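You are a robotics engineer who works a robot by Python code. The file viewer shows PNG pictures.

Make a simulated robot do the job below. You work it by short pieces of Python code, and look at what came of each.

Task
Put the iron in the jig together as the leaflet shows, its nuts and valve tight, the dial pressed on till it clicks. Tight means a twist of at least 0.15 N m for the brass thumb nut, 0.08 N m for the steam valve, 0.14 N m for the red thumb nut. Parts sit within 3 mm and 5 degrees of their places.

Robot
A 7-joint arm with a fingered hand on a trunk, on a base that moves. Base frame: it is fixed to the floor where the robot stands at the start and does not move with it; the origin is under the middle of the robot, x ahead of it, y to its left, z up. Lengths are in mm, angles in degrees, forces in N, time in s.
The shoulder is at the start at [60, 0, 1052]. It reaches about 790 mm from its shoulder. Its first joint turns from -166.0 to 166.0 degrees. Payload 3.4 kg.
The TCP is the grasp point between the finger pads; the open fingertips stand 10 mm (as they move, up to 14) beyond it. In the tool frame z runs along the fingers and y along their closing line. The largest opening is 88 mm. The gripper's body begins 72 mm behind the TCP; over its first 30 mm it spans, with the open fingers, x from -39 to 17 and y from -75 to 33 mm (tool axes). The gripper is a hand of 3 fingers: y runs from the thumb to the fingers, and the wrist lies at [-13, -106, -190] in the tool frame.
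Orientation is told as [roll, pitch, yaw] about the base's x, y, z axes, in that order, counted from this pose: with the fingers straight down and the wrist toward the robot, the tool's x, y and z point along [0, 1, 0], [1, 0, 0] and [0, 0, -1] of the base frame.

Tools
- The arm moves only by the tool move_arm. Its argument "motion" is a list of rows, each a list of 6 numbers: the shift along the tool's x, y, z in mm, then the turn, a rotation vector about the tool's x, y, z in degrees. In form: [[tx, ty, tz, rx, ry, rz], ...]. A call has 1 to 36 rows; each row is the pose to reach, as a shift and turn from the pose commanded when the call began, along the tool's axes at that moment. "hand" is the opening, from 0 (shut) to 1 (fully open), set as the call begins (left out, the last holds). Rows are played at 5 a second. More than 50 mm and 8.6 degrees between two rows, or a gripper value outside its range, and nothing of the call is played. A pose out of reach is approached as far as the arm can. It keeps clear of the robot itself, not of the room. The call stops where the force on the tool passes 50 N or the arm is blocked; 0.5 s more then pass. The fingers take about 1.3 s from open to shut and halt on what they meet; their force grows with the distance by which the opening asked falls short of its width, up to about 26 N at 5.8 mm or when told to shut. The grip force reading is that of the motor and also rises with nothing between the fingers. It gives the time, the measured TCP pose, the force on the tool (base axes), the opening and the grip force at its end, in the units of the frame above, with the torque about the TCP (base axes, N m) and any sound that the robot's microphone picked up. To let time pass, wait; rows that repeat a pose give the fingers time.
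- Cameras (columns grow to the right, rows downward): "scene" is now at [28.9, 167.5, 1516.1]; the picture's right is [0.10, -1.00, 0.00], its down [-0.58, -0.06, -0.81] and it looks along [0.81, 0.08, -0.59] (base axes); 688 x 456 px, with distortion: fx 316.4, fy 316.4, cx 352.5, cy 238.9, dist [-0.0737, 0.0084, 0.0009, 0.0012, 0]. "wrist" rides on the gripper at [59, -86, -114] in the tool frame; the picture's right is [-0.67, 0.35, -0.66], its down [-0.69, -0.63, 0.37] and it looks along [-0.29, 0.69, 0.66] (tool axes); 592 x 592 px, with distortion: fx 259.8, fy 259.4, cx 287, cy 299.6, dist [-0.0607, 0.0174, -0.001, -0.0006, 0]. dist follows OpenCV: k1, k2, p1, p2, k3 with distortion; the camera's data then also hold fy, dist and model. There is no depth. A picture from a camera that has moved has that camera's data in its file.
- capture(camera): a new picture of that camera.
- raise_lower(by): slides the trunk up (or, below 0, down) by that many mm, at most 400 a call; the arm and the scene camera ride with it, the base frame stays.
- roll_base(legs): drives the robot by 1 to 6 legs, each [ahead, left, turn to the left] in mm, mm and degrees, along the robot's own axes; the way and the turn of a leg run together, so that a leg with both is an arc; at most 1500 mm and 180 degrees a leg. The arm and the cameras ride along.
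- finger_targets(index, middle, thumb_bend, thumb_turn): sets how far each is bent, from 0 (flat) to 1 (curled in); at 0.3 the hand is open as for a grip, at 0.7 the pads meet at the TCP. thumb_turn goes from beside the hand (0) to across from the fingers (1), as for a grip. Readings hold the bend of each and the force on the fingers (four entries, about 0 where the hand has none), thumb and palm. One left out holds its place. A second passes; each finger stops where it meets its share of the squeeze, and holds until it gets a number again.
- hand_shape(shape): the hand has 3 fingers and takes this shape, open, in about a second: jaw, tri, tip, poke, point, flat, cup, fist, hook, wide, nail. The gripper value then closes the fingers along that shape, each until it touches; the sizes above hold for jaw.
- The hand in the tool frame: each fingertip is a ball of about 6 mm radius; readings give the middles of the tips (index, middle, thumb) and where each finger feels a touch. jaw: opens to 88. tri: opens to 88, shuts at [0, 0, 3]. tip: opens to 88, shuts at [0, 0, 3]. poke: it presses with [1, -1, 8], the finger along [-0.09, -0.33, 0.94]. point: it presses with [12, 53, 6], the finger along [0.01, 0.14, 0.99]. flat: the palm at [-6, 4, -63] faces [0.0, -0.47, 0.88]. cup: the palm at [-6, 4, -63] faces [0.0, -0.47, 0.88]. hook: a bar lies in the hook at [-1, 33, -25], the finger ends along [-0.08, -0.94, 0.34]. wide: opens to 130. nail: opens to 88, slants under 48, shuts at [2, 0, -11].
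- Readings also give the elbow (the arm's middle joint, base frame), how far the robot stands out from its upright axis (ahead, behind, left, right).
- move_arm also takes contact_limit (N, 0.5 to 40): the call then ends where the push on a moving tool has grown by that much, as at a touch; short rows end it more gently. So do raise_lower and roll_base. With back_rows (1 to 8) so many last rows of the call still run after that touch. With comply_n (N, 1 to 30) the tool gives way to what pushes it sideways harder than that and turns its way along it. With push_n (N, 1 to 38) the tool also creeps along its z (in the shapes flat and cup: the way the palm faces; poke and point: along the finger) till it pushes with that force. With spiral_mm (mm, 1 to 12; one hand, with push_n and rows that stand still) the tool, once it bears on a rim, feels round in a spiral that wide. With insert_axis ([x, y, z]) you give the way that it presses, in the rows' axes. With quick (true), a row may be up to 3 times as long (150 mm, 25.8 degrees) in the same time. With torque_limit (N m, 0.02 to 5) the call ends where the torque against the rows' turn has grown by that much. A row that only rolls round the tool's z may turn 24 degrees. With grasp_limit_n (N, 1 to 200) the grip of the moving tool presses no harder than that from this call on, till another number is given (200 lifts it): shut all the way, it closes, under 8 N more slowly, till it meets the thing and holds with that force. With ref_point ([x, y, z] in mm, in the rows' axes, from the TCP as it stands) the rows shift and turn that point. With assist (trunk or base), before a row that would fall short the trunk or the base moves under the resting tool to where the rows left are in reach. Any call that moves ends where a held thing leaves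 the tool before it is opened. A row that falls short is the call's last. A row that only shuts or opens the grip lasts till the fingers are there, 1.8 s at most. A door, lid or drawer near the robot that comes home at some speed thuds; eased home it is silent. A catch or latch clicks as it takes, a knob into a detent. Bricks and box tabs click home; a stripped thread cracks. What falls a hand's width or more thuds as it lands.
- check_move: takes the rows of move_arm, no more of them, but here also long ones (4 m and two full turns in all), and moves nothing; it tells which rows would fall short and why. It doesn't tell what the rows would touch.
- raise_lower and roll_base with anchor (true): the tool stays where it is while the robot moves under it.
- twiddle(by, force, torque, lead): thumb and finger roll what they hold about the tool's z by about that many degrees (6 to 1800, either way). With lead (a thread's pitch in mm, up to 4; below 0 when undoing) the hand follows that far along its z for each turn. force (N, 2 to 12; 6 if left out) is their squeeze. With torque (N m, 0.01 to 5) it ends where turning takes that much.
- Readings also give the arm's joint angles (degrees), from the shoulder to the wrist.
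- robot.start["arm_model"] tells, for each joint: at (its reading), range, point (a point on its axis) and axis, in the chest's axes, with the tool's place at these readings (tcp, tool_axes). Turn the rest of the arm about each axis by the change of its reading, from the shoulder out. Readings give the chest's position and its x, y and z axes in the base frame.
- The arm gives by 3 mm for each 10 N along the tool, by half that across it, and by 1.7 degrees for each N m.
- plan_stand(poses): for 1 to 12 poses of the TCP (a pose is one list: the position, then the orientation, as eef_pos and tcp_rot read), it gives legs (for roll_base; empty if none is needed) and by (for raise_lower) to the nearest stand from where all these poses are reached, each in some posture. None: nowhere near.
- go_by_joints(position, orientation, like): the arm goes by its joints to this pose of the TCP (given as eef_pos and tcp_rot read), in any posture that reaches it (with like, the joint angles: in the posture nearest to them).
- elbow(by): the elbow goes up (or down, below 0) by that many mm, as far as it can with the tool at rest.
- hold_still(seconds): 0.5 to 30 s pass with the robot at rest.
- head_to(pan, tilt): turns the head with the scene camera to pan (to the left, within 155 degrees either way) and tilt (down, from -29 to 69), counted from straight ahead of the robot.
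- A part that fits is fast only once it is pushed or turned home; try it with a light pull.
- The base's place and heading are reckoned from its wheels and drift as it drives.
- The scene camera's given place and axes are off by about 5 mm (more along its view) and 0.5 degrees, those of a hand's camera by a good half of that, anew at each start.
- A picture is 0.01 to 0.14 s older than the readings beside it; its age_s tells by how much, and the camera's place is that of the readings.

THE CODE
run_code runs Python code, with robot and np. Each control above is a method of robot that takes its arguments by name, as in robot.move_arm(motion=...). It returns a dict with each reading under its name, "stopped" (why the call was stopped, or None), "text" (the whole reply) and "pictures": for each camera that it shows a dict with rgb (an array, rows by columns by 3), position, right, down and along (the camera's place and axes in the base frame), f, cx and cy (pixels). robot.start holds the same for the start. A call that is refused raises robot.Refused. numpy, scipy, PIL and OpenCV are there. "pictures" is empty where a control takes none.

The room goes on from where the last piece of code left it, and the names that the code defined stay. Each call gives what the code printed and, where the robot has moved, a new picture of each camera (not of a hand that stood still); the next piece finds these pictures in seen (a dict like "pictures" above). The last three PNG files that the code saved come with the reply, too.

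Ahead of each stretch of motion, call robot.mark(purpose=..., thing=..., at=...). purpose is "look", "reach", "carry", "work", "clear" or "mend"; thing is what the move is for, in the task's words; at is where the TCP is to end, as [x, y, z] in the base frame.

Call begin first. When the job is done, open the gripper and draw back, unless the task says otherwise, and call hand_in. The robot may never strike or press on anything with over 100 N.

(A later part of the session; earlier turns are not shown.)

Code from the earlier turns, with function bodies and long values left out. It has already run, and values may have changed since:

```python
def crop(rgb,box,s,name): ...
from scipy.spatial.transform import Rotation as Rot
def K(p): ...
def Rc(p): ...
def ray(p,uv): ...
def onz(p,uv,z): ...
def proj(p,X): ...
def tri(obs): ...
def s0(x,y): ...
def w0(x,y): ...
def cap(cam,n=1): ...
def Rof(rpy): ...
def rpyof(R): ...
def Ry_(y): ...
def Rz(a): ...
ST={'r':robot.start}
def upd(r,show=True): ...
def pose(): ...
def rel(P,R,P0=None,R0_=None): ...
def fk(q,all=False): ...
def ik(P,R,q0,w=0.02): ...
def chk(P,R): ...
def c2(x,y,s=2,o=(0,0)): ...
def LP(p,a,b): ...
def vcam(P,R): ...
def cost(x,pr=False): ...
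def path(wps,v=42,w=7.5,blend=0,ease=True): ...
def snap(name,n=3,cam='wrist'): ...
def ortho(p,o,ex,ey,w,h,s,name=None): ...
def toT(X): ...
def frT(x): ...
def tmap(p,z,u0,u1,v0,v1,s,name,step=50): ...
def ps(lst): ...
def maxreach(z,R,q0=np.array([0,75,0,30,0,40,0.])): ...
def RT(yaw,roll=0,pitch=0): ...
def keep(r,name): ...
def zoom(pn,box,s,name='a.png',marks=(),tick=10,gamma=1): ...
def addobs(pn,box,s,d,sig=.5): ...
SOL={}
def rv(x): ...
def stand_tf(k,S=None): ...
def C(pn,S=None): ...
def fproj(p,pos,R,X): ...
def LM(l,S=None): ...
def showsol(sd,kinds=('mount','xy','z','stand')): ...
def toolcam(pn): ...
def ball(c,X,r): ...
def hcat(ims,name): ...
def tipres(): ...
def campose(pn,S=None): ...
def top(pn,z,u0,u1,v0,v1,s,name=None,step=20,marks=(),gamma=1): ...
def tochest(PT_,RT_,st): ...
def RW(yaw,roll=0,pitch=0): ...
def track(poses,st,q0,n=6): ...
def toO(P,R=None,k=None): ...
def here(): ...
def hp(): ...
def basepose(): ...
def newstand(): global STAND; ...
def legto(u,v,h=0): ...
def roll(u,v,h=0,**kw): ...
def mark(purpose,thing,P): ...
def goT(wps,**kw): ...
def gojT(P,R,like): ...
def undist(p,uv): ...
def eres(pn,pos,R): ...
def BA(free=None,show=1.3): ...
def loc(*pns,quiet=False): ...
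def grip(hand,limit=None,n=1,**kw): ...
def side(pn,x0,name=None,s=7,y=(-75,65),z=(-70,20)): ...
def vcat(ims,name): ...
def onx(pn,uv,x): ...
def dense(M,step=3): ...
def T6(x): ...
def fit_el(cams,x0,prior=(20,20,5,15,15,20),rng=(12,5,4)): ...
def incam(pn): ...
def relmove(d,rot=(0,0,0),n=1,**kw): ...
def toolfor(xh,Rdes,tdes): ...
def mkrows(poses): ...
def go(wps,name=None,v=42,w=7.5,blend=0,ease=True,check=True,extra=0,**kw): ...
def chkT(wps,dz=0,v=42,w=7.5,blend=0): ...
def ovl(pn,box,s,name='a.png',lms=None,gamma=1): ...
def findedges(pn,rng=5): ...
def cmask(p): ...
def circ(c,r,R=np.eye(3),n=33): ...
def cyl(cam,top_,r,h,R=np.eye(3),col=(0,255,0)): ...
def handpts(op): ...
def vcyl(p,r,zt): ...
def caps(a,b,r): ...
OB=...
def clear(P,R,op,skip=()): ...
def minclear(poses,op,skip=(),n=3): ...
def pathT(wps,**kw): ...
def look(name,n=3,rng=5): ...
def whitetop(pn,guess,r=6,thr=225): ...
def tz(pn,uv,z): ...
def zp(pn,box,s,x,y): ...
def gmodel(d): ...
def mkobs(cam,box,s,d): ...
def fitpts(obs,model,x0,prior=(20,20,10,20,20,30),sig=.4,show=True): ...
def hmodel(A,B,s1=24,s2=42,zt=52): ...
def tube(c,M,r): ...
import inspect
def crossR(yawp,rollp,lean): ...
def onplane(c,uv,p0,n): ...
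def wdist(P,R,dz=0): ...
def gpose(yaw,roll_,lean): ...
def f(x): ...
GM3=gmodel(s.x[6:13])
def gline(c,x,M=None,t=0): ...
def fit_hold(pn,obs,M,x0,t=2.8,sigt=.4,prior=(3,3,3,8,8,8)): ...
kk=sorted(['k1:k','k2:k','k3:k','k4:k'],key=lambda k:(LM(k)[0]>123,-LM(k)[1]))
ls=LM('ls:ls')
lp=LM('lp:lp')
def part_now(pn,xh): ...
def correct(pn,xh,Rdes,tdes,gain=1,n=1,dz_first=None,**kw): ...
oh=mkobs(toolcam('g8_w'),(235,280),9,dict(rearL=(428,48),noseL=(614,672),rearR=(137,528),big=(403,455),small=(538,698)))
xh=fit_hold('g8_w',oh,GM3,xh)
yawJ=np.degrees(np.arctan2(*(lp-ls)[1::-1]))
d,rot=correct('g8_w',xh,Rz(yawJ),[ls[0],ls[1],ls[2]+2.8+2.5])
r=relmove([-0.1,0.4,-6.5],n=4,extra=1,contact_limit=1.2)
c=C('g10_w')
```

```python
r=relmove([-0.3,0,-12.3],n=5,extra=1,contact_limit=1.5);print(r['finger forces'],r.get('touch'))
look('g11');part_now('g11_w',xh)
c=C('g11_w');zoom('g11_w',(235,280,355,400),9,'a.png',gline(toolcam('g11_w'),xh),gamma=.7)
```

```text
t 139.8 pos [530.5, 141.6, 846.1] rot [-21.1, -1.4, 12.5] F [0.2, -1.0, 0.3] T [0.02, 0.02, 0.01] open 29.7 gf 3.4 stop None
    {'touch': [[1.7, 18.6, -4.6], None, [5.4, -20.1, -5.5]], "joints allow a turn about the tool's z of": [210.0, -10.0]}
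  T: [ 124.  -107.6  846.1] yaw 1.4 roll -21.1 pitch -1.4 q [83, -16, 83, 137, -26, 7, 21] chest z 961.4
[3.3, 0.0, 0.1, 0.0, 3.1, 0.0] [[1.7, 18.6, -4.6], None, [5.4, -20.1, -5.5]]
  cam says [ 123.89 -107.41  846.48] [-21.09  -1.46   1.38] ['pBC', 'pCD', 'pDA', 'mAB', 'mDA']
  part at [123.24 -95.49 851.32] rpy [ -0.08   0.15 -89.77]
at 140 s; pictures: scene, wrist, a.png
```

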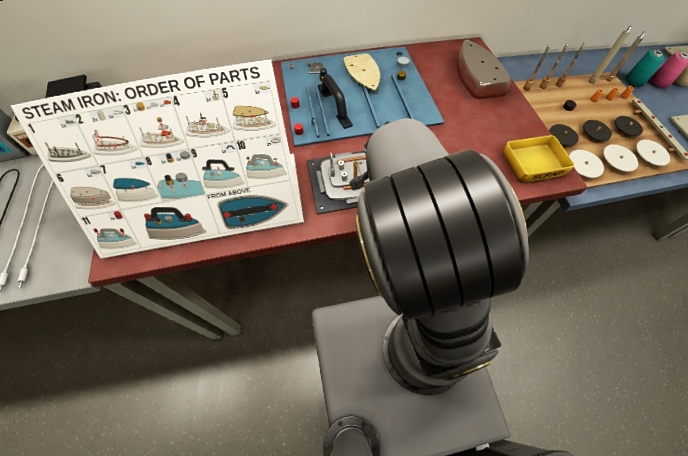

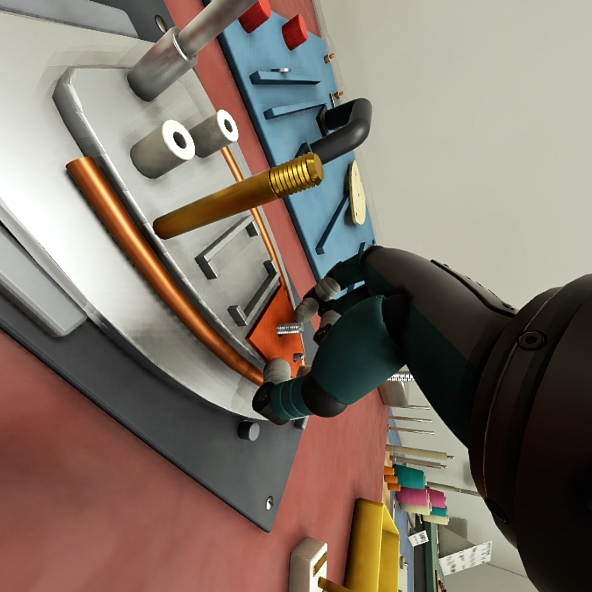

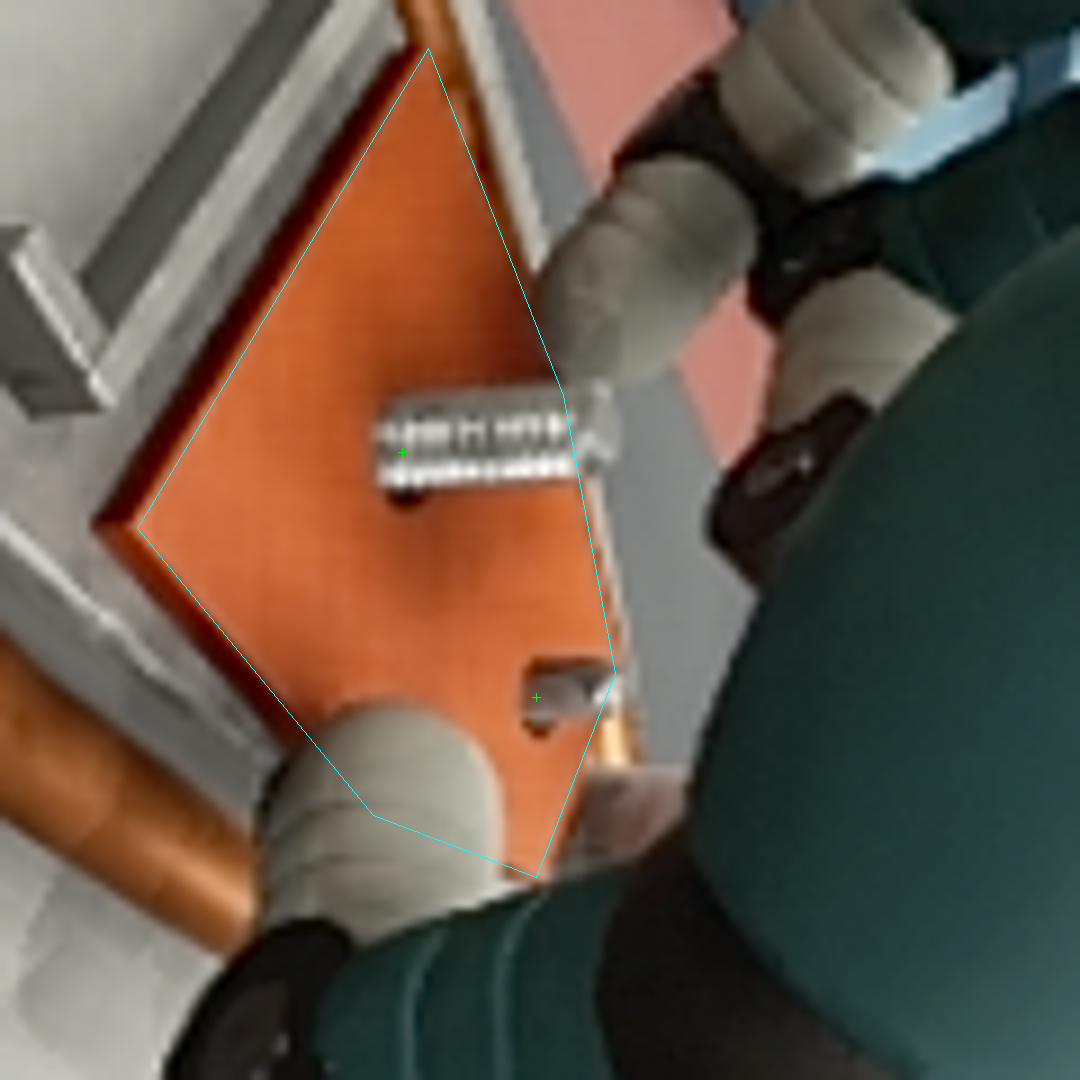

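```python
mark('clear','orange gasket',[128,-95,900])
r=grip(0.5,n=2)
P0,R0_=here()
r=goT([(P0+[0,3,22],R0_),(P0+[10,12,62],RW(8,-21,-1))],v=25,blend=.5,contact_limit=3)
look('g12')
zoom('g12_w',(140,260,300,420),6,'a.png')
im=[zoom(pn,b,6,None) for pn,b in (('g6_w',(160,440,300,580)),('g2_w',(165,452,305,592)))]
hcat(im,'b.png') if 'name' in str(inspect.signature(hcat)) else None
```

```text
t 141.1 pos [530.4, 141.7, 845.9] rot [-21.1, -1.4, 12.5] F [0.5, 0.1, -0.3] T [0.01, 0.0, 0.03] open 42.6 gf 0.0 stop None
    {'mean force': [0.05, -0.05, 0.17], "joints allow a turn about the tool's z of": [210.0, -10.0]}
  tips [[0.1, 28.1, -10.2], [-7.7, -3.3, -40.5], [-0.8, -28.8, -10.8]] ff [0.0, 0.0, 0.0, 0.0, 0.0, 0.0]
t 144.2 pos [538.5, 156.0, 907.1] rot [-21.0, -0.7, 19.1] F [-0.2, 0.0, 0.0] T [-0.04, -0.02, -0.02] open 42.6 gf 0.1 stop None
    {"joints allow a turn about the tool's z of": [200.0, -190.0]}
  T: [134.6 -95.  907.1] yaw 8.0 roll -21.0 pitch -0.7 q [47, -12, 47, 130, -13, 18, -2] chest z 961.4
  cam says [134.97 -95.78 907.  ] [-21.07  -0.76   7.91] ['pAB', 'pBC', 'pCD', 'pDA', 'mAB', 'mDA']
at 144 s; pictures: scene, wrist, a.png, b.png
```

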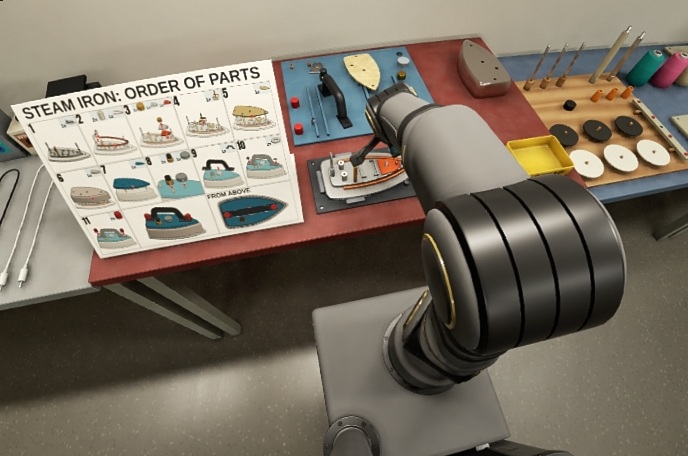

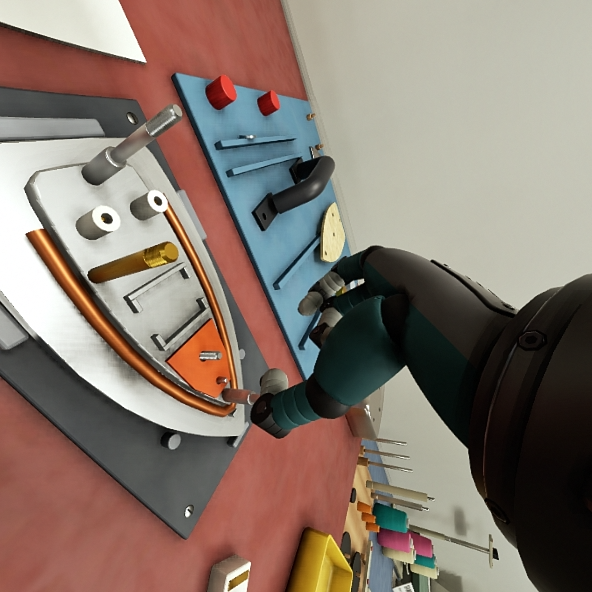

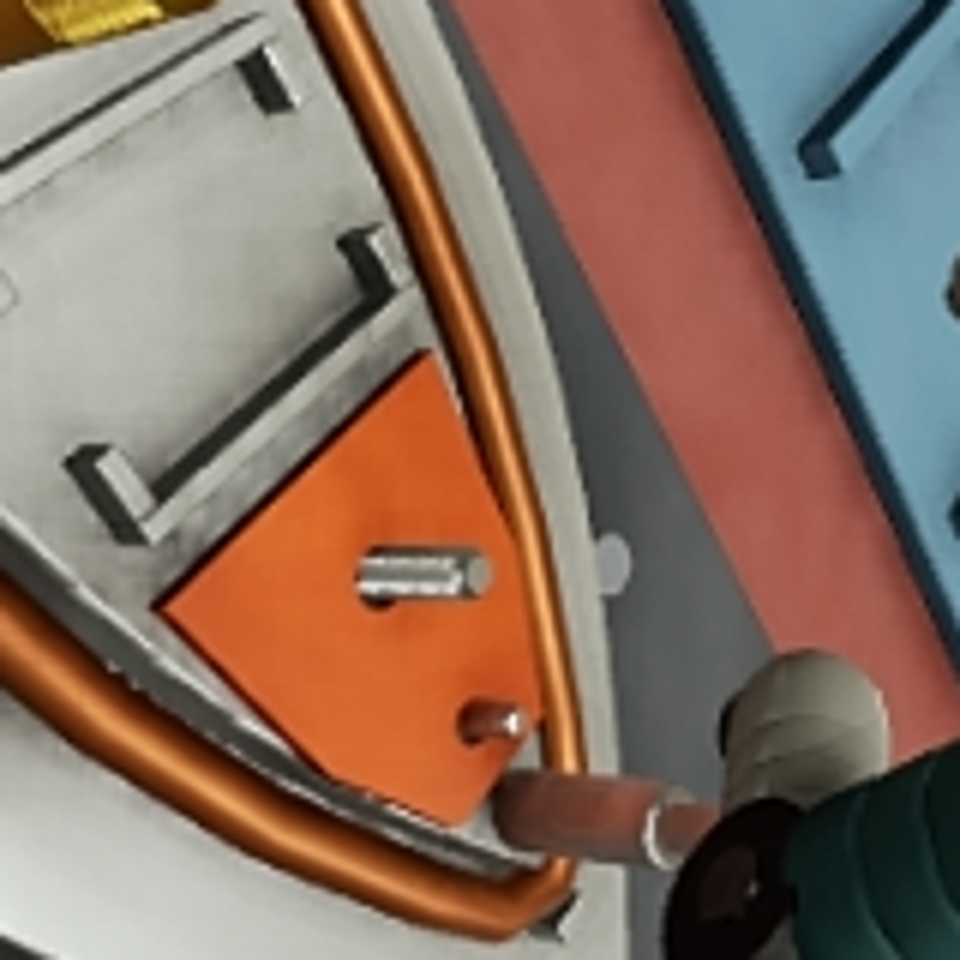

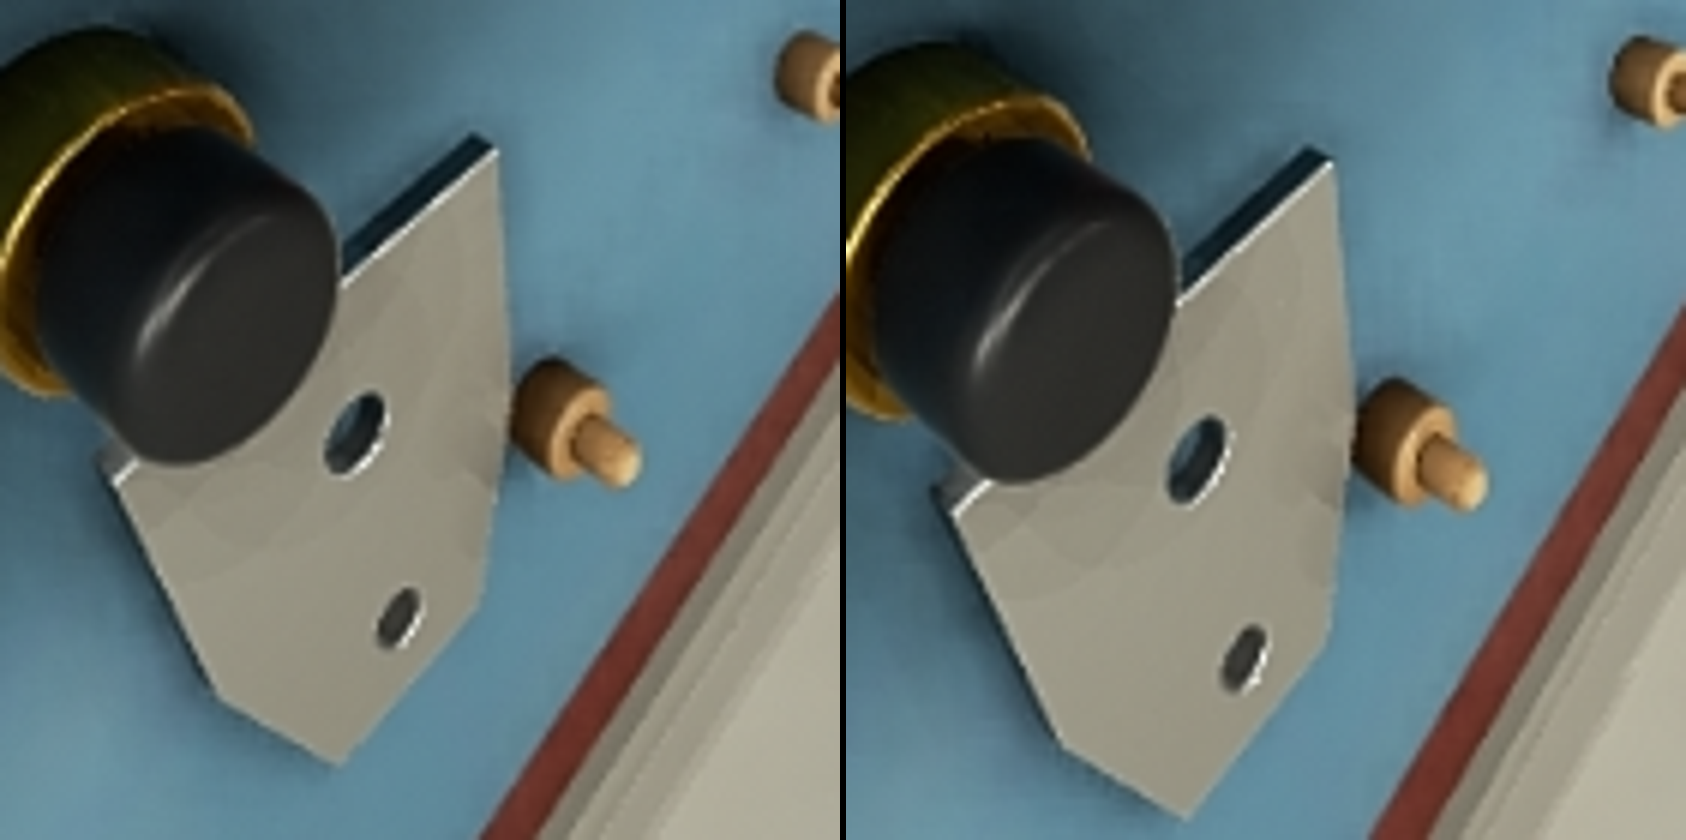

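```python
oa=mkobs(C('g6_w'),(160,440),6,dict(rearL=(498,151),noseL=(479,602),noseR=(338,768),midR=(220,697),rearR=(116,487),big=(357,434),small=(400,619)))
ob=mkobs(C('g2_w'),(165,452),6,dict(rearL=(488,162),noseL=(481,640),noseR=(340,822),midR=(218,745),rearR=(108,516),big=(353,460),small=(400,659)))
for oo in (oa,ob):
    xl=fitpts(oo,GM3,[525.5,-4.1,831.5,0,0,-10],prior=(10,10,1,.2,.2,20))
xl=fitpts(oa,GM3,[525.5,-4.1,831.3,0,0,-10],prior=(10,10,.1,.1,.1,20));Rl,tl=T6(xl)
for c_,k,uv in oa: print(k,(Rl.T@(onz(c_,uv,831.3)-tl)).round(1))
c=C('g6_w');b=onz(c,c2(546,402,6,(160,440)),828.2);print('peg',b.round(1),'in lid',(Rl.T@(b-tl)).round(1))
for z in (836,837,838): print(z,onz(c,c2(587,436,6,(160,440)),z).round(1))
for z in (843,845,847): print(z,onz(c,c2(624,465,6,(160,440)),z).round(1))
print('thick',[onz(c,c2(474,133,6,(160,440)),z).round(1) for z in (828.2,)],[onz(c,c2(498,151,6,(160,440)),z).round(1) for z in (831,832,833)])
mk=gline(c,xl)+cyl(c,[b[0],b[1],837],4.5,8.8)+cyl(c,[478,-15.6,857],8,14)+cyl(c,[478,-15.6,843],11,14.8)
zoom('g6_w',(135,430,295,590),6,'a.png',mk)
top('g6_w',831.3,460,580,-50,80,7,'b.png',step=10)
```

```text
fit [525.97  -3.29 832.32  -0.03  -0.03  -9.21] rms 0.45 px sd [0.81 0.2  0.67 0.2  0.19 0.24]
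fit [525.22  -3.6  832.78  -0.01  -0.1   -9.55] rms 0.47 px sd [0.85 0.23 0.72 0.19 0.21 0.22]
fit [527.19  -3.02 831.32   0.    -0.02  -9.23] rms 0.51 px sd [0.22 0.12 0.1  0.1  0.1  0.25]
rearL [-16.   22.2  -0. ]
noseL [30.8  9.1 -0. ]
noseR [31.2 -9.3 -0. ]
midR [ 12.  -18.1  -0. ]
rearR [-15.7 -22.2  -0. ]
big [-0.1 -0.  -0. ]
small [23.2  0.1 -0. ]
peg [551.4  17.4 828.2] in lid [20.6 24.1 -3.1]
836 [550.3  16.7 836. ]
837 [548.9  16.2 837. ]
838 [547.5  15.8 838. ]
843 [548.7  16.  843. ]
845 [545.7  15.  845. ]
847 [542.8  14.  847. ]
thick [array([513.7,  21.2, 828.2])] [array([515.3,  21.6, 831. ]), array([514.2,  21.1, 832. ]), array([513.1,  20.6, 833. ])]
at 144 s; pictures: a.png, b.png
```

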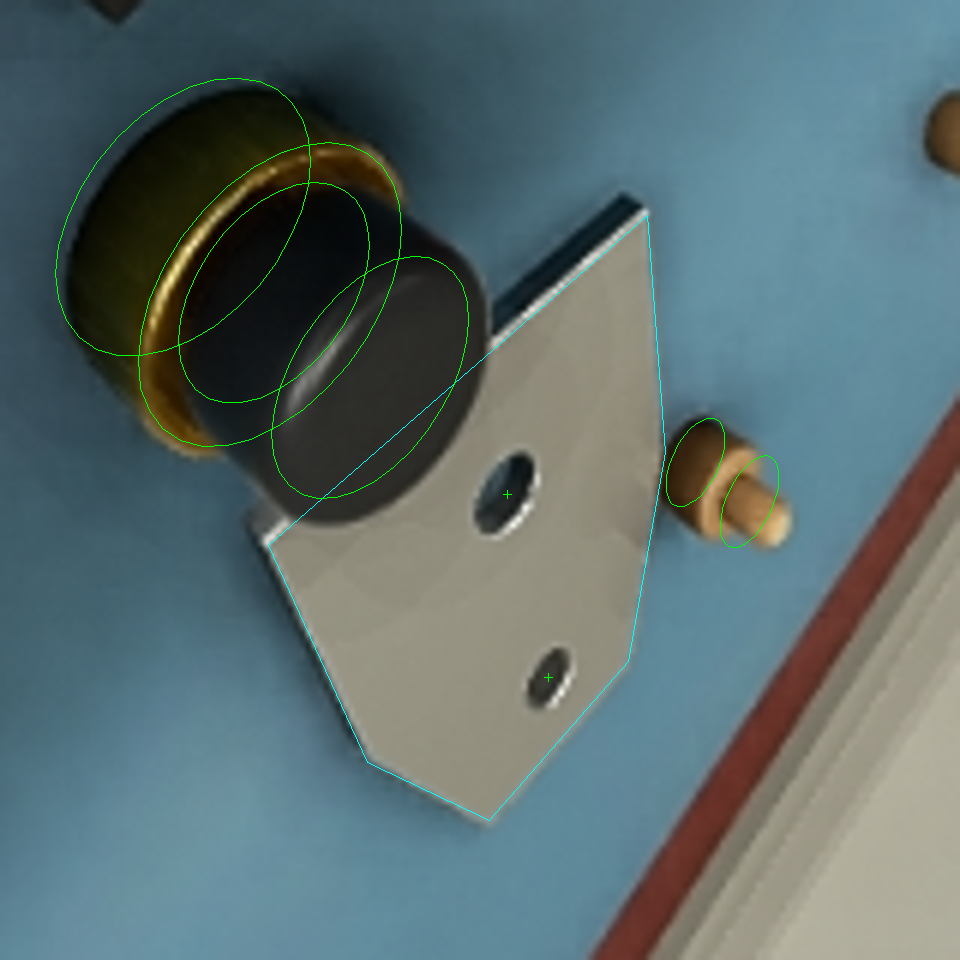

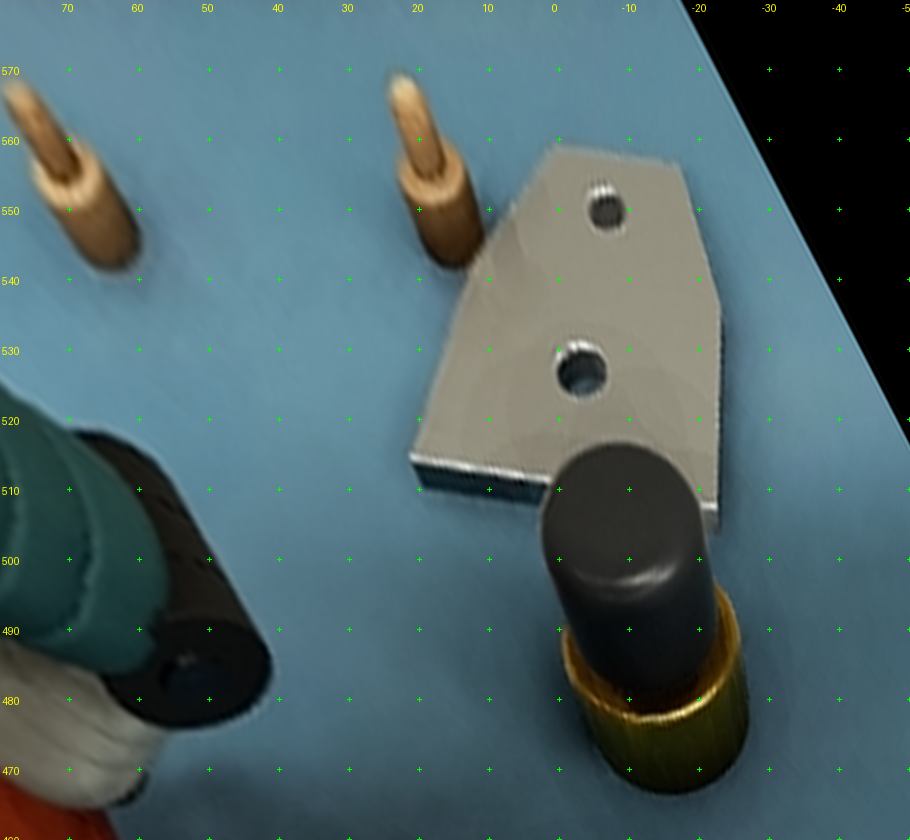

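```python
xl=np.array([526.2,-3.3,832.2,0,0,-9.3]);Rl,tl=T6(xl)
OB['peg1']=vcyl((551,17.3),5,843);OB['peg2']=vcyl((551,66),5,843);OB['valve']=vcyl((479,-15.3),11,858)
mark('reach','steel lid',[534,-4.5,828])
print(ST['r']['elbow'],basepose())
r=roll(-191.5,-95,0)
snap('l0');snap('l0',cam='scene');loc('l0_w','l0_s');print(basepose());hp()
NT=np.array([0,-0.3,-4.0])  # midpoint between nail tips
def lidpose(yaw,lean,xp=6.5,roll_=0):
    R=crossR(yaw,roll_,lean);Pc=Rl@np.array([xp,0,0])+tl;P=Pc-R@NT;P[2]=828.2-(R@(NT+[3,0,0]))[2];return P,R
for yaw,lean in [(-9.3,24),(-9.3,27),(-13,22),(-13,24),(-13,26)]:
    P,R=lidpose(yaw,lean);print(yaw,lean,P.round(1),round(wdist(P,R),1),minclear([(P,R)],50))
```

```text
[139.5, 143.1, 1220.3] (np.float64(-315.89961989644166), np.float64(-67.1731361695176), np.float64(-0.0378715198292916))
t 145.7 pos [665.4, 149.2, 906.8] rot [-21.0, -0.7, 19.1] F [-1.0, 0.3, -0.3] T [0.03, 0.02, 0.02] open 42.6 gf 0.0 stop None
  base [-193.5  -99.2   -0.2]
  T: [ 257.8 -126.2  906.8] yaw 8.0 roll -21.0 pitch -0.7 q [47, -12, 47, 130, -13, 18, -2] chest z 960.4
loc [('l0_w', ['pBC', 'pCD', 'mAB', 'mCD', 'mDA'], array([-0.05, -0.  ,  0.21,  0.02, -0.01,  0.  ])), ('l0_s', ['pAB', 'pBC', 'pDA', 'mAB', 'mCD', 'mDA'], array([ 0.14,  0.  , -0.1 ,  0.01,  0.01, -0.  ]))] [(('stand', 4), array([-3.9 ,  0.89, -0.3 ]), array([0.5 , 0.94, 0.09]))]
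(np.float64(-195.42722053669382), np.float64(-98.38501142269195), np.float64(-0.30181371093175713))
  T: [ 255.8 -125.9  906.8] yaw 7.9 roll -21.0 pitch -0.7 q [47, -12, 47, 130, -13, 18, -2] chest z 960.4
-9.3 24 [534.3  -4.3 825.8] 589.7 [('peg1', -3.1), ('valve', 12.3), ('peg2', 21.9)]
-9.3 27 [534.5  -4.3 826. ] 580.5 [('peg1', -3.2), ('valve', 9.9), ('peg2', 22.3)]
-13 22 [534.1  -4.4 825.6] 590.0 [('peg1', -4.6), ('valve', 12.7), ('peg2', 21.2)]
-13 24 [534.3  -4.4 825.8] 583.8 [('peg1', -4.6), ('valve', 11.1), ('handle', 21.1)]
-13 26 [534.4  -4.5 825.9] 577.8 [('peg1', -4.6), ('valve', 9.5), ('handle', 18.5)]
at 146 s; pictures: scene, wrist
```

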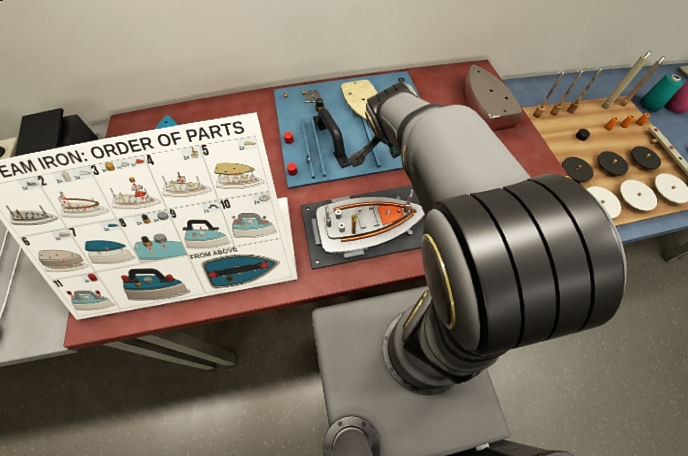

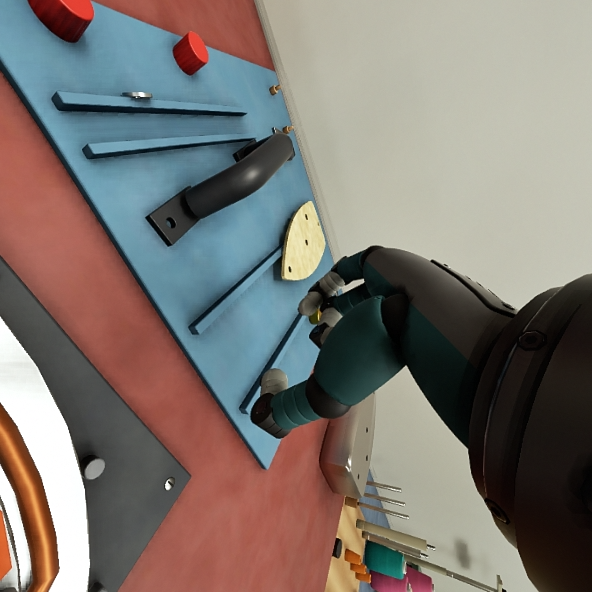

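```python
handpts_jaw=handpts
def handpts_nail(op):
    g=op/2+6;out=[]
    def seg(a,b,ra,rb,n=5):
        for t in np.linspace(0,1,n): out.append([*(np.array(a,float)*(1-t)+np.array(b,float)*t),ra*(1-t)+rb*t])
    dip=(g+12,-21);pip=(np.interp(g,[6,30],[32,46]),-38)
    seg((0,g,-11),(0,*dip),6,7.5);seg((0,*dip),(2,*pip),7.5,8.5);seg((2,*pip),(5,28,-64),8.5,10,8);out.append([0,g-2,-6,3])
    seg((-8,-3,-40),(-9,12,-30),7,8);seg((-9,12,-30),(-9,30,-38),8,9);seg((-9,30,-38),(-9,28,-64),9,10)
    ip=(-g-18,-26)
    seg((0,-g,-11),(0,*ip),6.5,9);seg((0,*ip),(0,-34,-48),9,12,7);seg((0,-34,-48),(-2,-15,-66),13,18);out.append([0,-g+2,-6,3])
    for x in(-29,-11,7):
        for y in np.linspace(-65,23,7): out.append([x,y,-82,10])
    out.append([59,-86,-118,26]);seg((-13,-60,-130),(-13,-106,-190),40,48)
    return np.array(out)
handpts=handpts_nail
OB['mica']=caps((402,-135,843),(559,-126,833),3)
P,R=lidpose(-13,28,xp=7.5);print(P.round(1),round(wdist(P,R),1),minclear([(P,R)],48,n=5))
Ppre=P+[-3,0,16]
wps=[(np.array([400,-85,935.]),RW(45,-25,0)),(np.array([505,-10,905.]),R),(np.array([525,-4,868.]),R),(Ppre,R)]
print(minclear(pathT(wps,blend=.7),48),chkT(wps+[(P+[0,0,-2],R)],blend=.7))
```

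```text
[535.5  -4.6 826.1] 572.8 [('peg1', 5.2), ('valve', 9.1), ('handle', 16.6), ('h3', 16.6), ('peg2', 19.2)]
[('peg1', 8.9), ('valve', 19.3), ('handle', 23.2)] every row is in reach
at 146 s; pictures: scene, wrist
```

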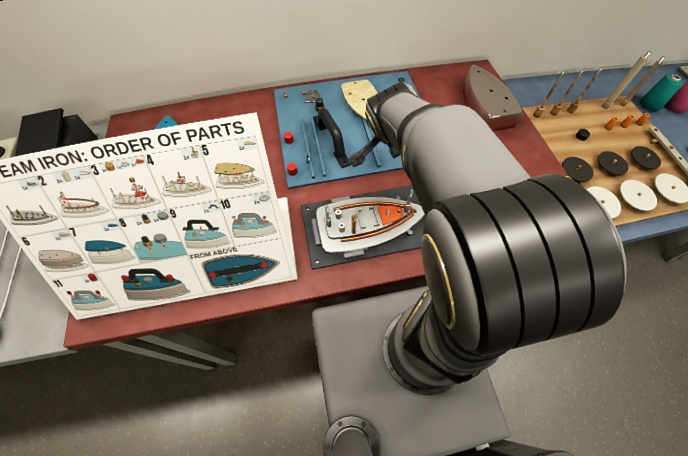

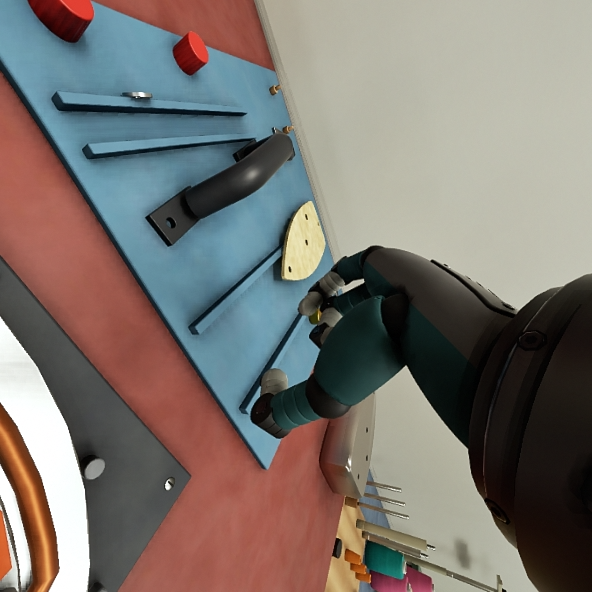

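```python
r=goT(wps,blend=.7,extra=1);print(r['fingertips'])
look('l1');c=C('l1_w')
zoom('l1_w',(225,280,345,400),9,'a.png',gline(c,xl),gamma=.8)
```

```text
t 149.4 pos [912.5, 322.2, 842.0] rot [-27.7, 0.1, 88.1] F [-0.2, -0.5, 0.1] T [0.02, -0.01, -0.01] open 42.6 gf 0.0 stop None
    {"joints allow a turn about the tool's z of": [140.0, 0.0]}
  T: [531.8  -4.2 842. ] yaw 76.9 roll -27.7 pitch 0.1 q [12, 76, 57, 28, -24, 52, -86] chest z 960.4
[[0.1, 28.1, -10.2], [-7.7, -3.3, -40.5], [-0.8, -28.8, -10.8]]
  cam says [531.41  -4.38 841.92] [-27.82   0.04  76.88] ['mAB', 'mBC']
at 149 s; pictures: scene, wrist, a.png
```

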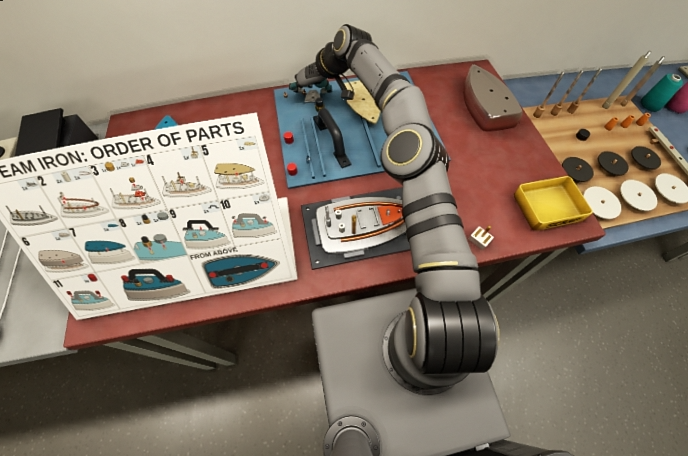

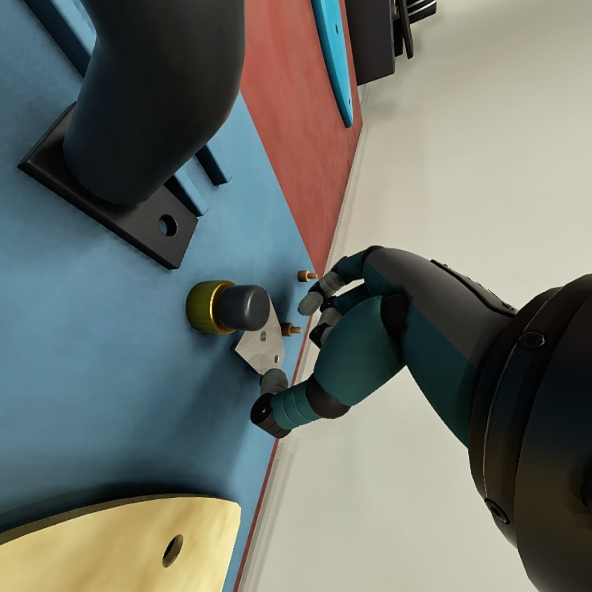

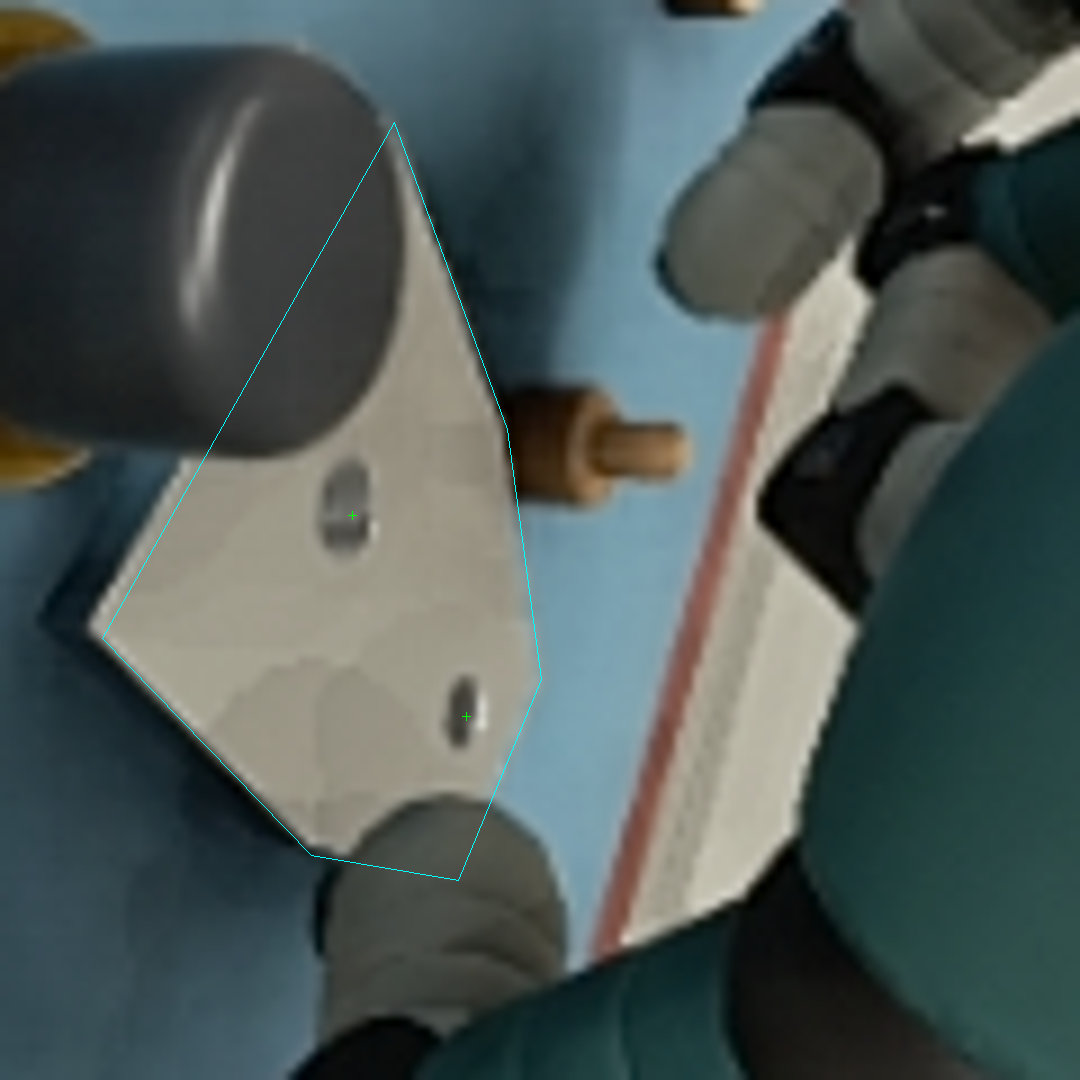

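```python
ol=mkobs(C('l1_w'),(225,280),9,dict(rearR=(92,628),big=(346,509),small=(465,713),noseL=(540,678),midR=(308,853)))
xl=fitpts(ol,GM3,xl,prior=(3,3,.4,.2,.2,5));Rl,tl=T6(xl)
P,R=lidpose(-13,28,xp=7.0);Pt,Rt=incam('l1_w');d=P-Pt;print(d.round(1))
r=relmove(d+[0,0,3.5],n=3,contact_limit=2)
r=relmove([0,0,-4],n=3,contact_limit=2,extra=1);print(r['finger forces'],r.get('touch'))
look('l2');c=C('l2_w');Pt,Rt=incam('l2_w')
for nm,t_ in (('inail',[0,26,-3.5]),('tnail',[0,-26,-3.8])): print(nm,(Pt+Rt@np.array(t_)).round(1),'in lid',(Rl.T@(Pt+Rt@np.array(t_)-tl)).round(1))
zoom('l2_w',(235,280,355,400),9,'a.png',gline(c,xl),gamma=.8)
```

```text
fit [525.13  -3.43 832.41   0.01  -0.12  -9.62] rms 0.20 px sd [0.65 0.31 0.42 0.2  0.23 0.33]
[  2.5  -0.4 -15.8]
t 150.5 pos [915.2, 320.1, 831.2] rot [-27.7, 0.0, 88.1] F [0.4, 0.2, 0.2] T [0.0, 0.02, -0.01] open 42.6 gf 0.1 stop None
    {"joints allow a turn about the tool's z of": [140.0, 0.0]}
  T: [534.1  -6.8 831.2] yaw 76.9 roll -27.7 pitch 0.0 q [10, 79, 57, 23, -24, 53, -88] chest z 960.4
t 151.7 pos [916.2, 320.5, 827.3] rot [-27.7, 0.1, 88.1] F [0.2, -0.4, 0.3] T [-0.01, -0.02, 0.01] open 42.6 gf 0.1 stop None
    {"joints allow a turn about the tool's z of": [140.0, 0.0]}
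  T: [535.1  -6.6 827.3] yaw 76.9 roll -27.7 pitch 0.1 q [9, 79, 57, 22, -24, 53, -88] chest z 960.4
[0.2, 0.0, 0.0, 0.1, 0.0, 0.1] None
  cam says [535.88  -6.   827.09] [-27.84   0.01  76.85] ['mAB']
inail [540.2  19.7 830.2] in lid [11.  25.3 -2.3]
tnail [528.2 -30.9 830.5] in lid [  7.7 -26.6  -2. ]
at 152 s; pictures: scene, wrist, a.png
```

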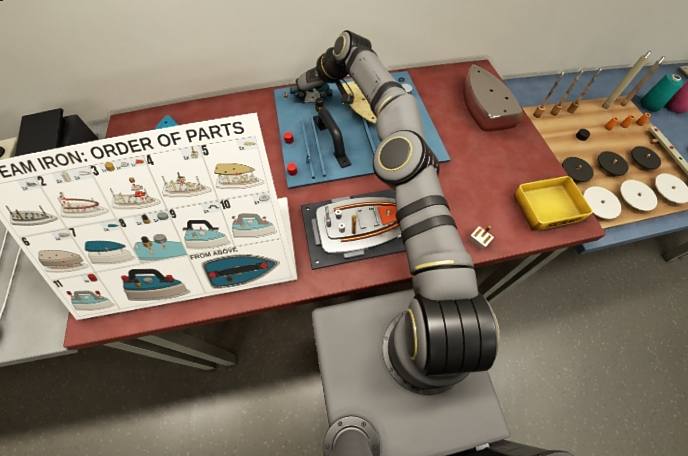

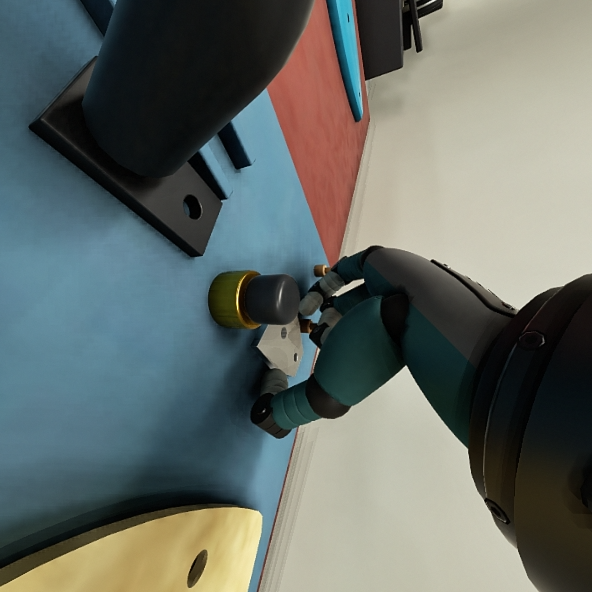

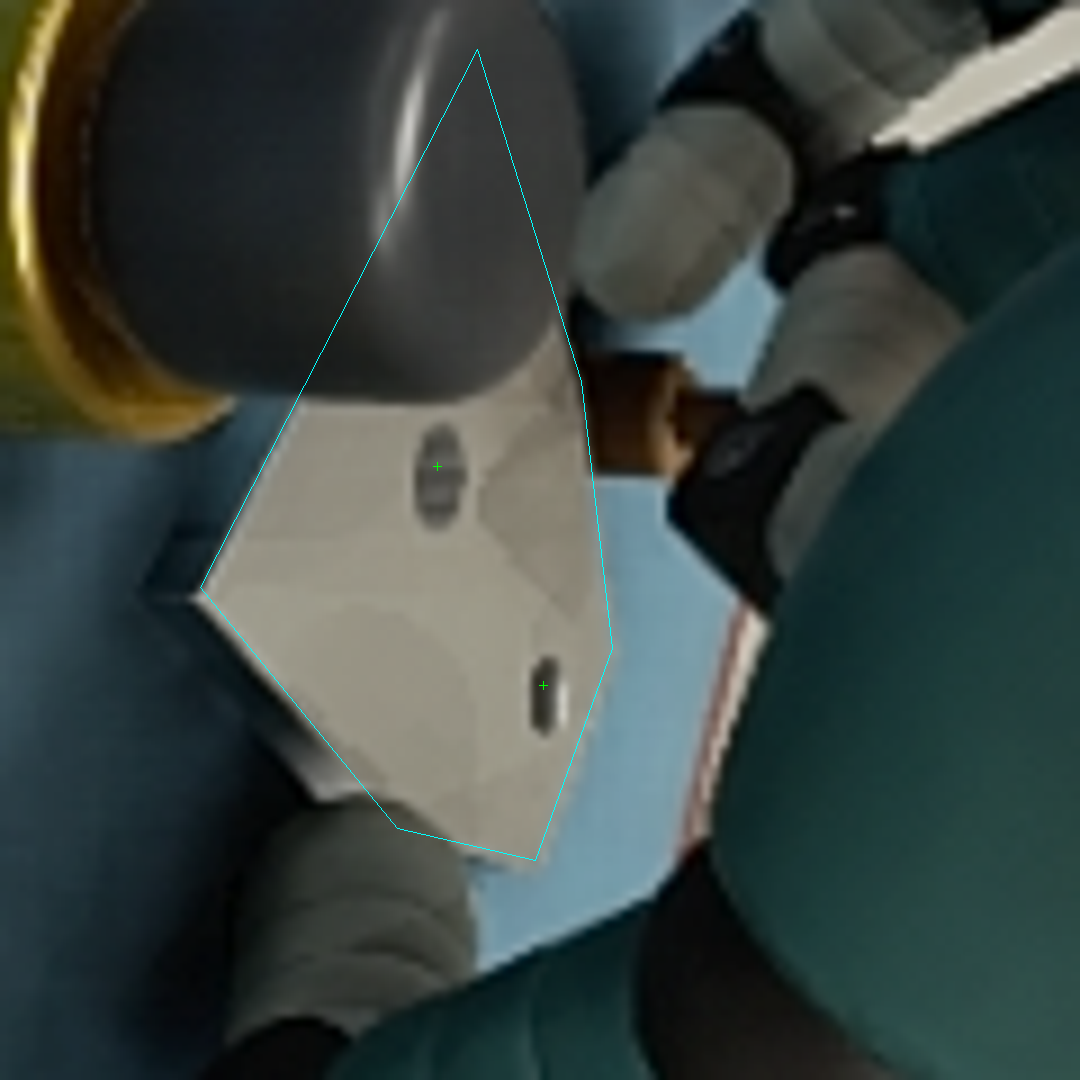

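```python
r=relmove([-1.4,0.4,-0.8],extra=4,push_n=3)
print(r['fingertips'],r['finger forces'],r.get('touch'))
r=grip(0,7,n=2,push_n=3);hp();print(r.get('touch'))
look('l3');zoom('l3_w',(235,280,355,400),9,'a.png',gamma=.8)
```

```text
t 153.2 pos [915.6, 322.1, 825.5] rot [-27.7, -0.3, 88.1] F [0.4, 0.2, 2.9] T [0.08, 0.02, 0.02] open 43.6 gf 0.0 stop None
    {'mean force': [0.24, -0.41, 3.08], 'touch': [[3.1, 26.3, -4.2], None, [5.4, -25.5, -5.0]], "joints allow a turn about the tool's z of": [140.0, 0.0]}
  T: [534.9  -4.9 825.5] yaw 76.9 roll -27.7 pitch -0.3 q [10, 79, 57, 24, -24, 53, -88] chest z 960.5
[[0.1, 27.5, -10.8], [-7.7, -3.3, -40.5], [-0.3, -28.3, -12.3]] [2.6, 0.0, 0.1, 0.0, 0.5, 0.0] [[3.1, 26.3, -4.2], None, [5.4, -25.5, -5.0]]
t 154.3 pos [915.6, 322.4, 825.5] rot [-27.7, -0.3, 88.1] F [0.5, 1.4, 3.2] T [0.01, 0.04, -0.03] open 36.4 gf 5.0 stop None
    {'mean force': [0.07, 1.7, 4.23], 'touch': [[3.6, 19.2, -4.7], None, [4.6, -21.9, -7.4]], "joints allow a turn about the tool's z of": [140.0, 0.0]}
  tips [[0.8, 20.7, -11.2], [-7.7, -3.3, -40.5], [-0.4, -26.2, -11.5]] ff [3.3, 0.0, 0.0, 0.1, 0.9, 0.0]
  T: [534.9  -4.6 825.5] yaw 76.9 roll -27.7 pitch -0.3 q [10, 79, 57, 24, -24, 52, -88] chest z 960.5
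[[3.6, 19.2, -4.7], None, [4.6, -21.9, -7.4]]
  cam says [534.83  -4.02 825.82] [-27.75  -0.34  76.89] ['mAB']
at 154 s; pictures: scene, wrist, a.png
```

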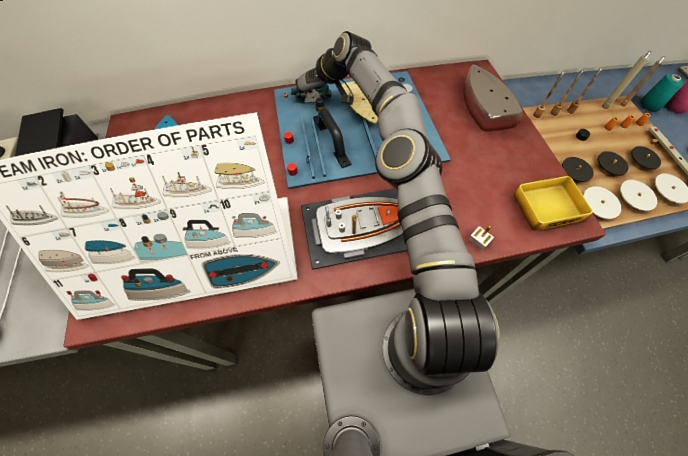

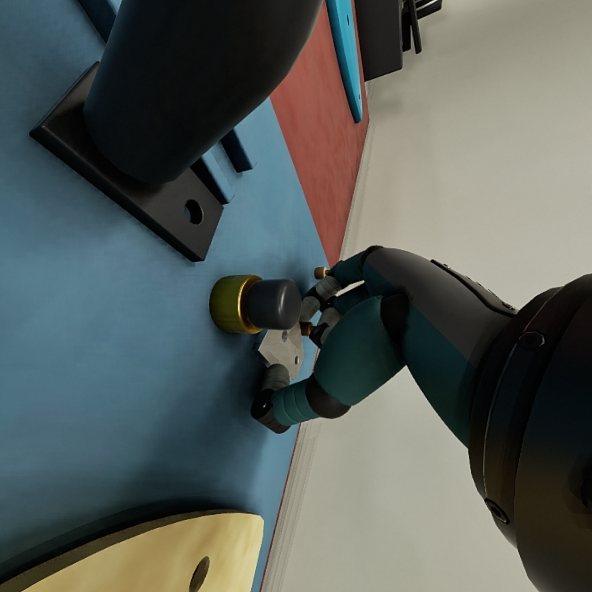

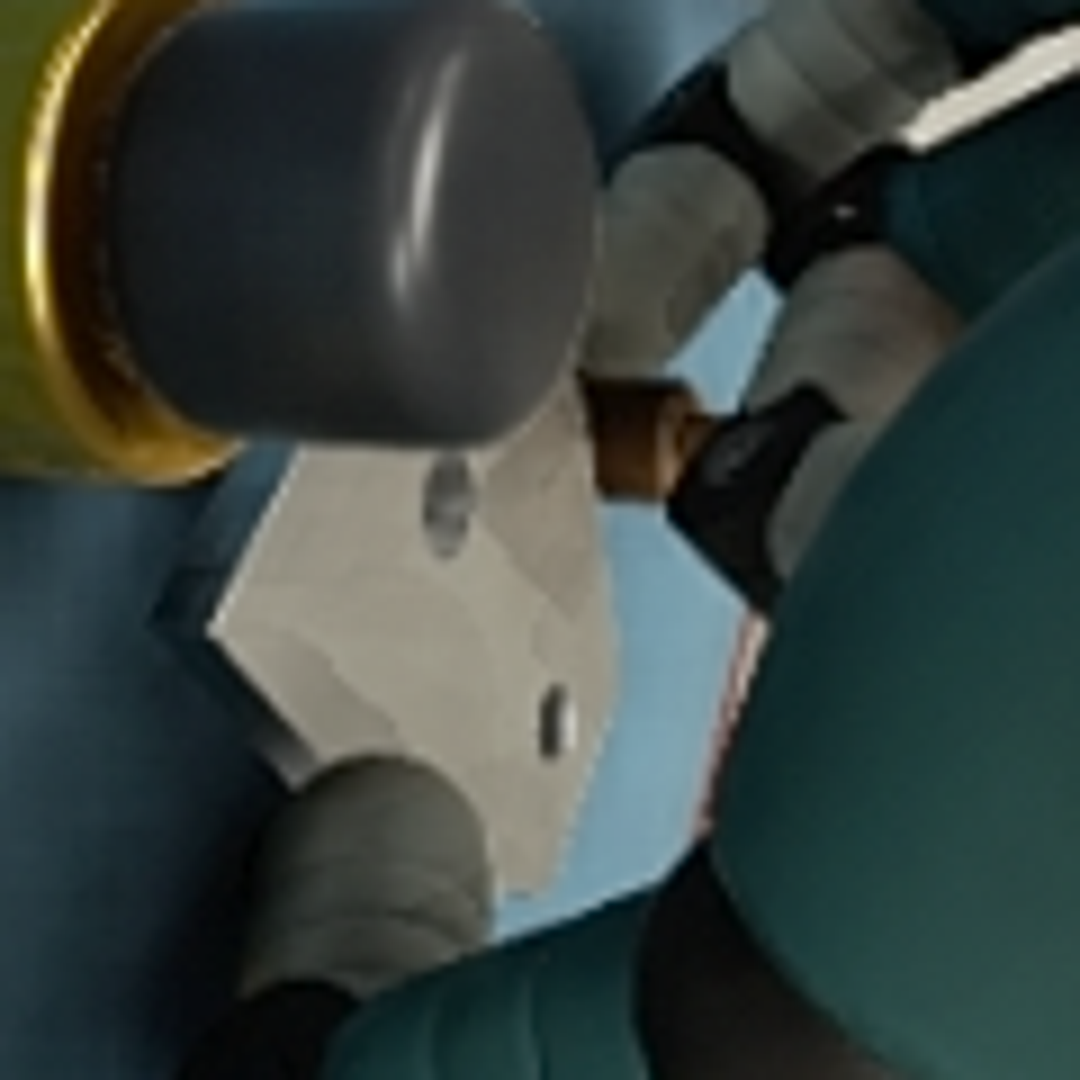

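```python
r=upd(robot.hold_still(seconds=0.5));print(r['fingertips'],r['finger forces'],r.get('touch'))
```

```text
t 154.8 pos [915.2, 320.8, 825.8] rot [-27.7, -0.2, 88.1] F [-0.1, 1.4, 3.6] T [-0.04, 0.06, 0.02] open 32.6 gf 4.6 stop None
    {'mean force': [-0.08, -0.01, 3.96], 'touch': [[0.2, 18.6, -8.0], None, [2.8, -19.7, -7.8]]}
[[0.8, 20.7, -11.2], [-7.6, -3.1, -44.0], [-0.1, -23.4, -11.1]] [4.6, 0.1, 0.1, 0.0, 5.0, 0.1] [[0.2, 18.6, -8.0], None, [2.8, -19.7, -7.8]]
at 155 s; pictures: scene, wrist
```

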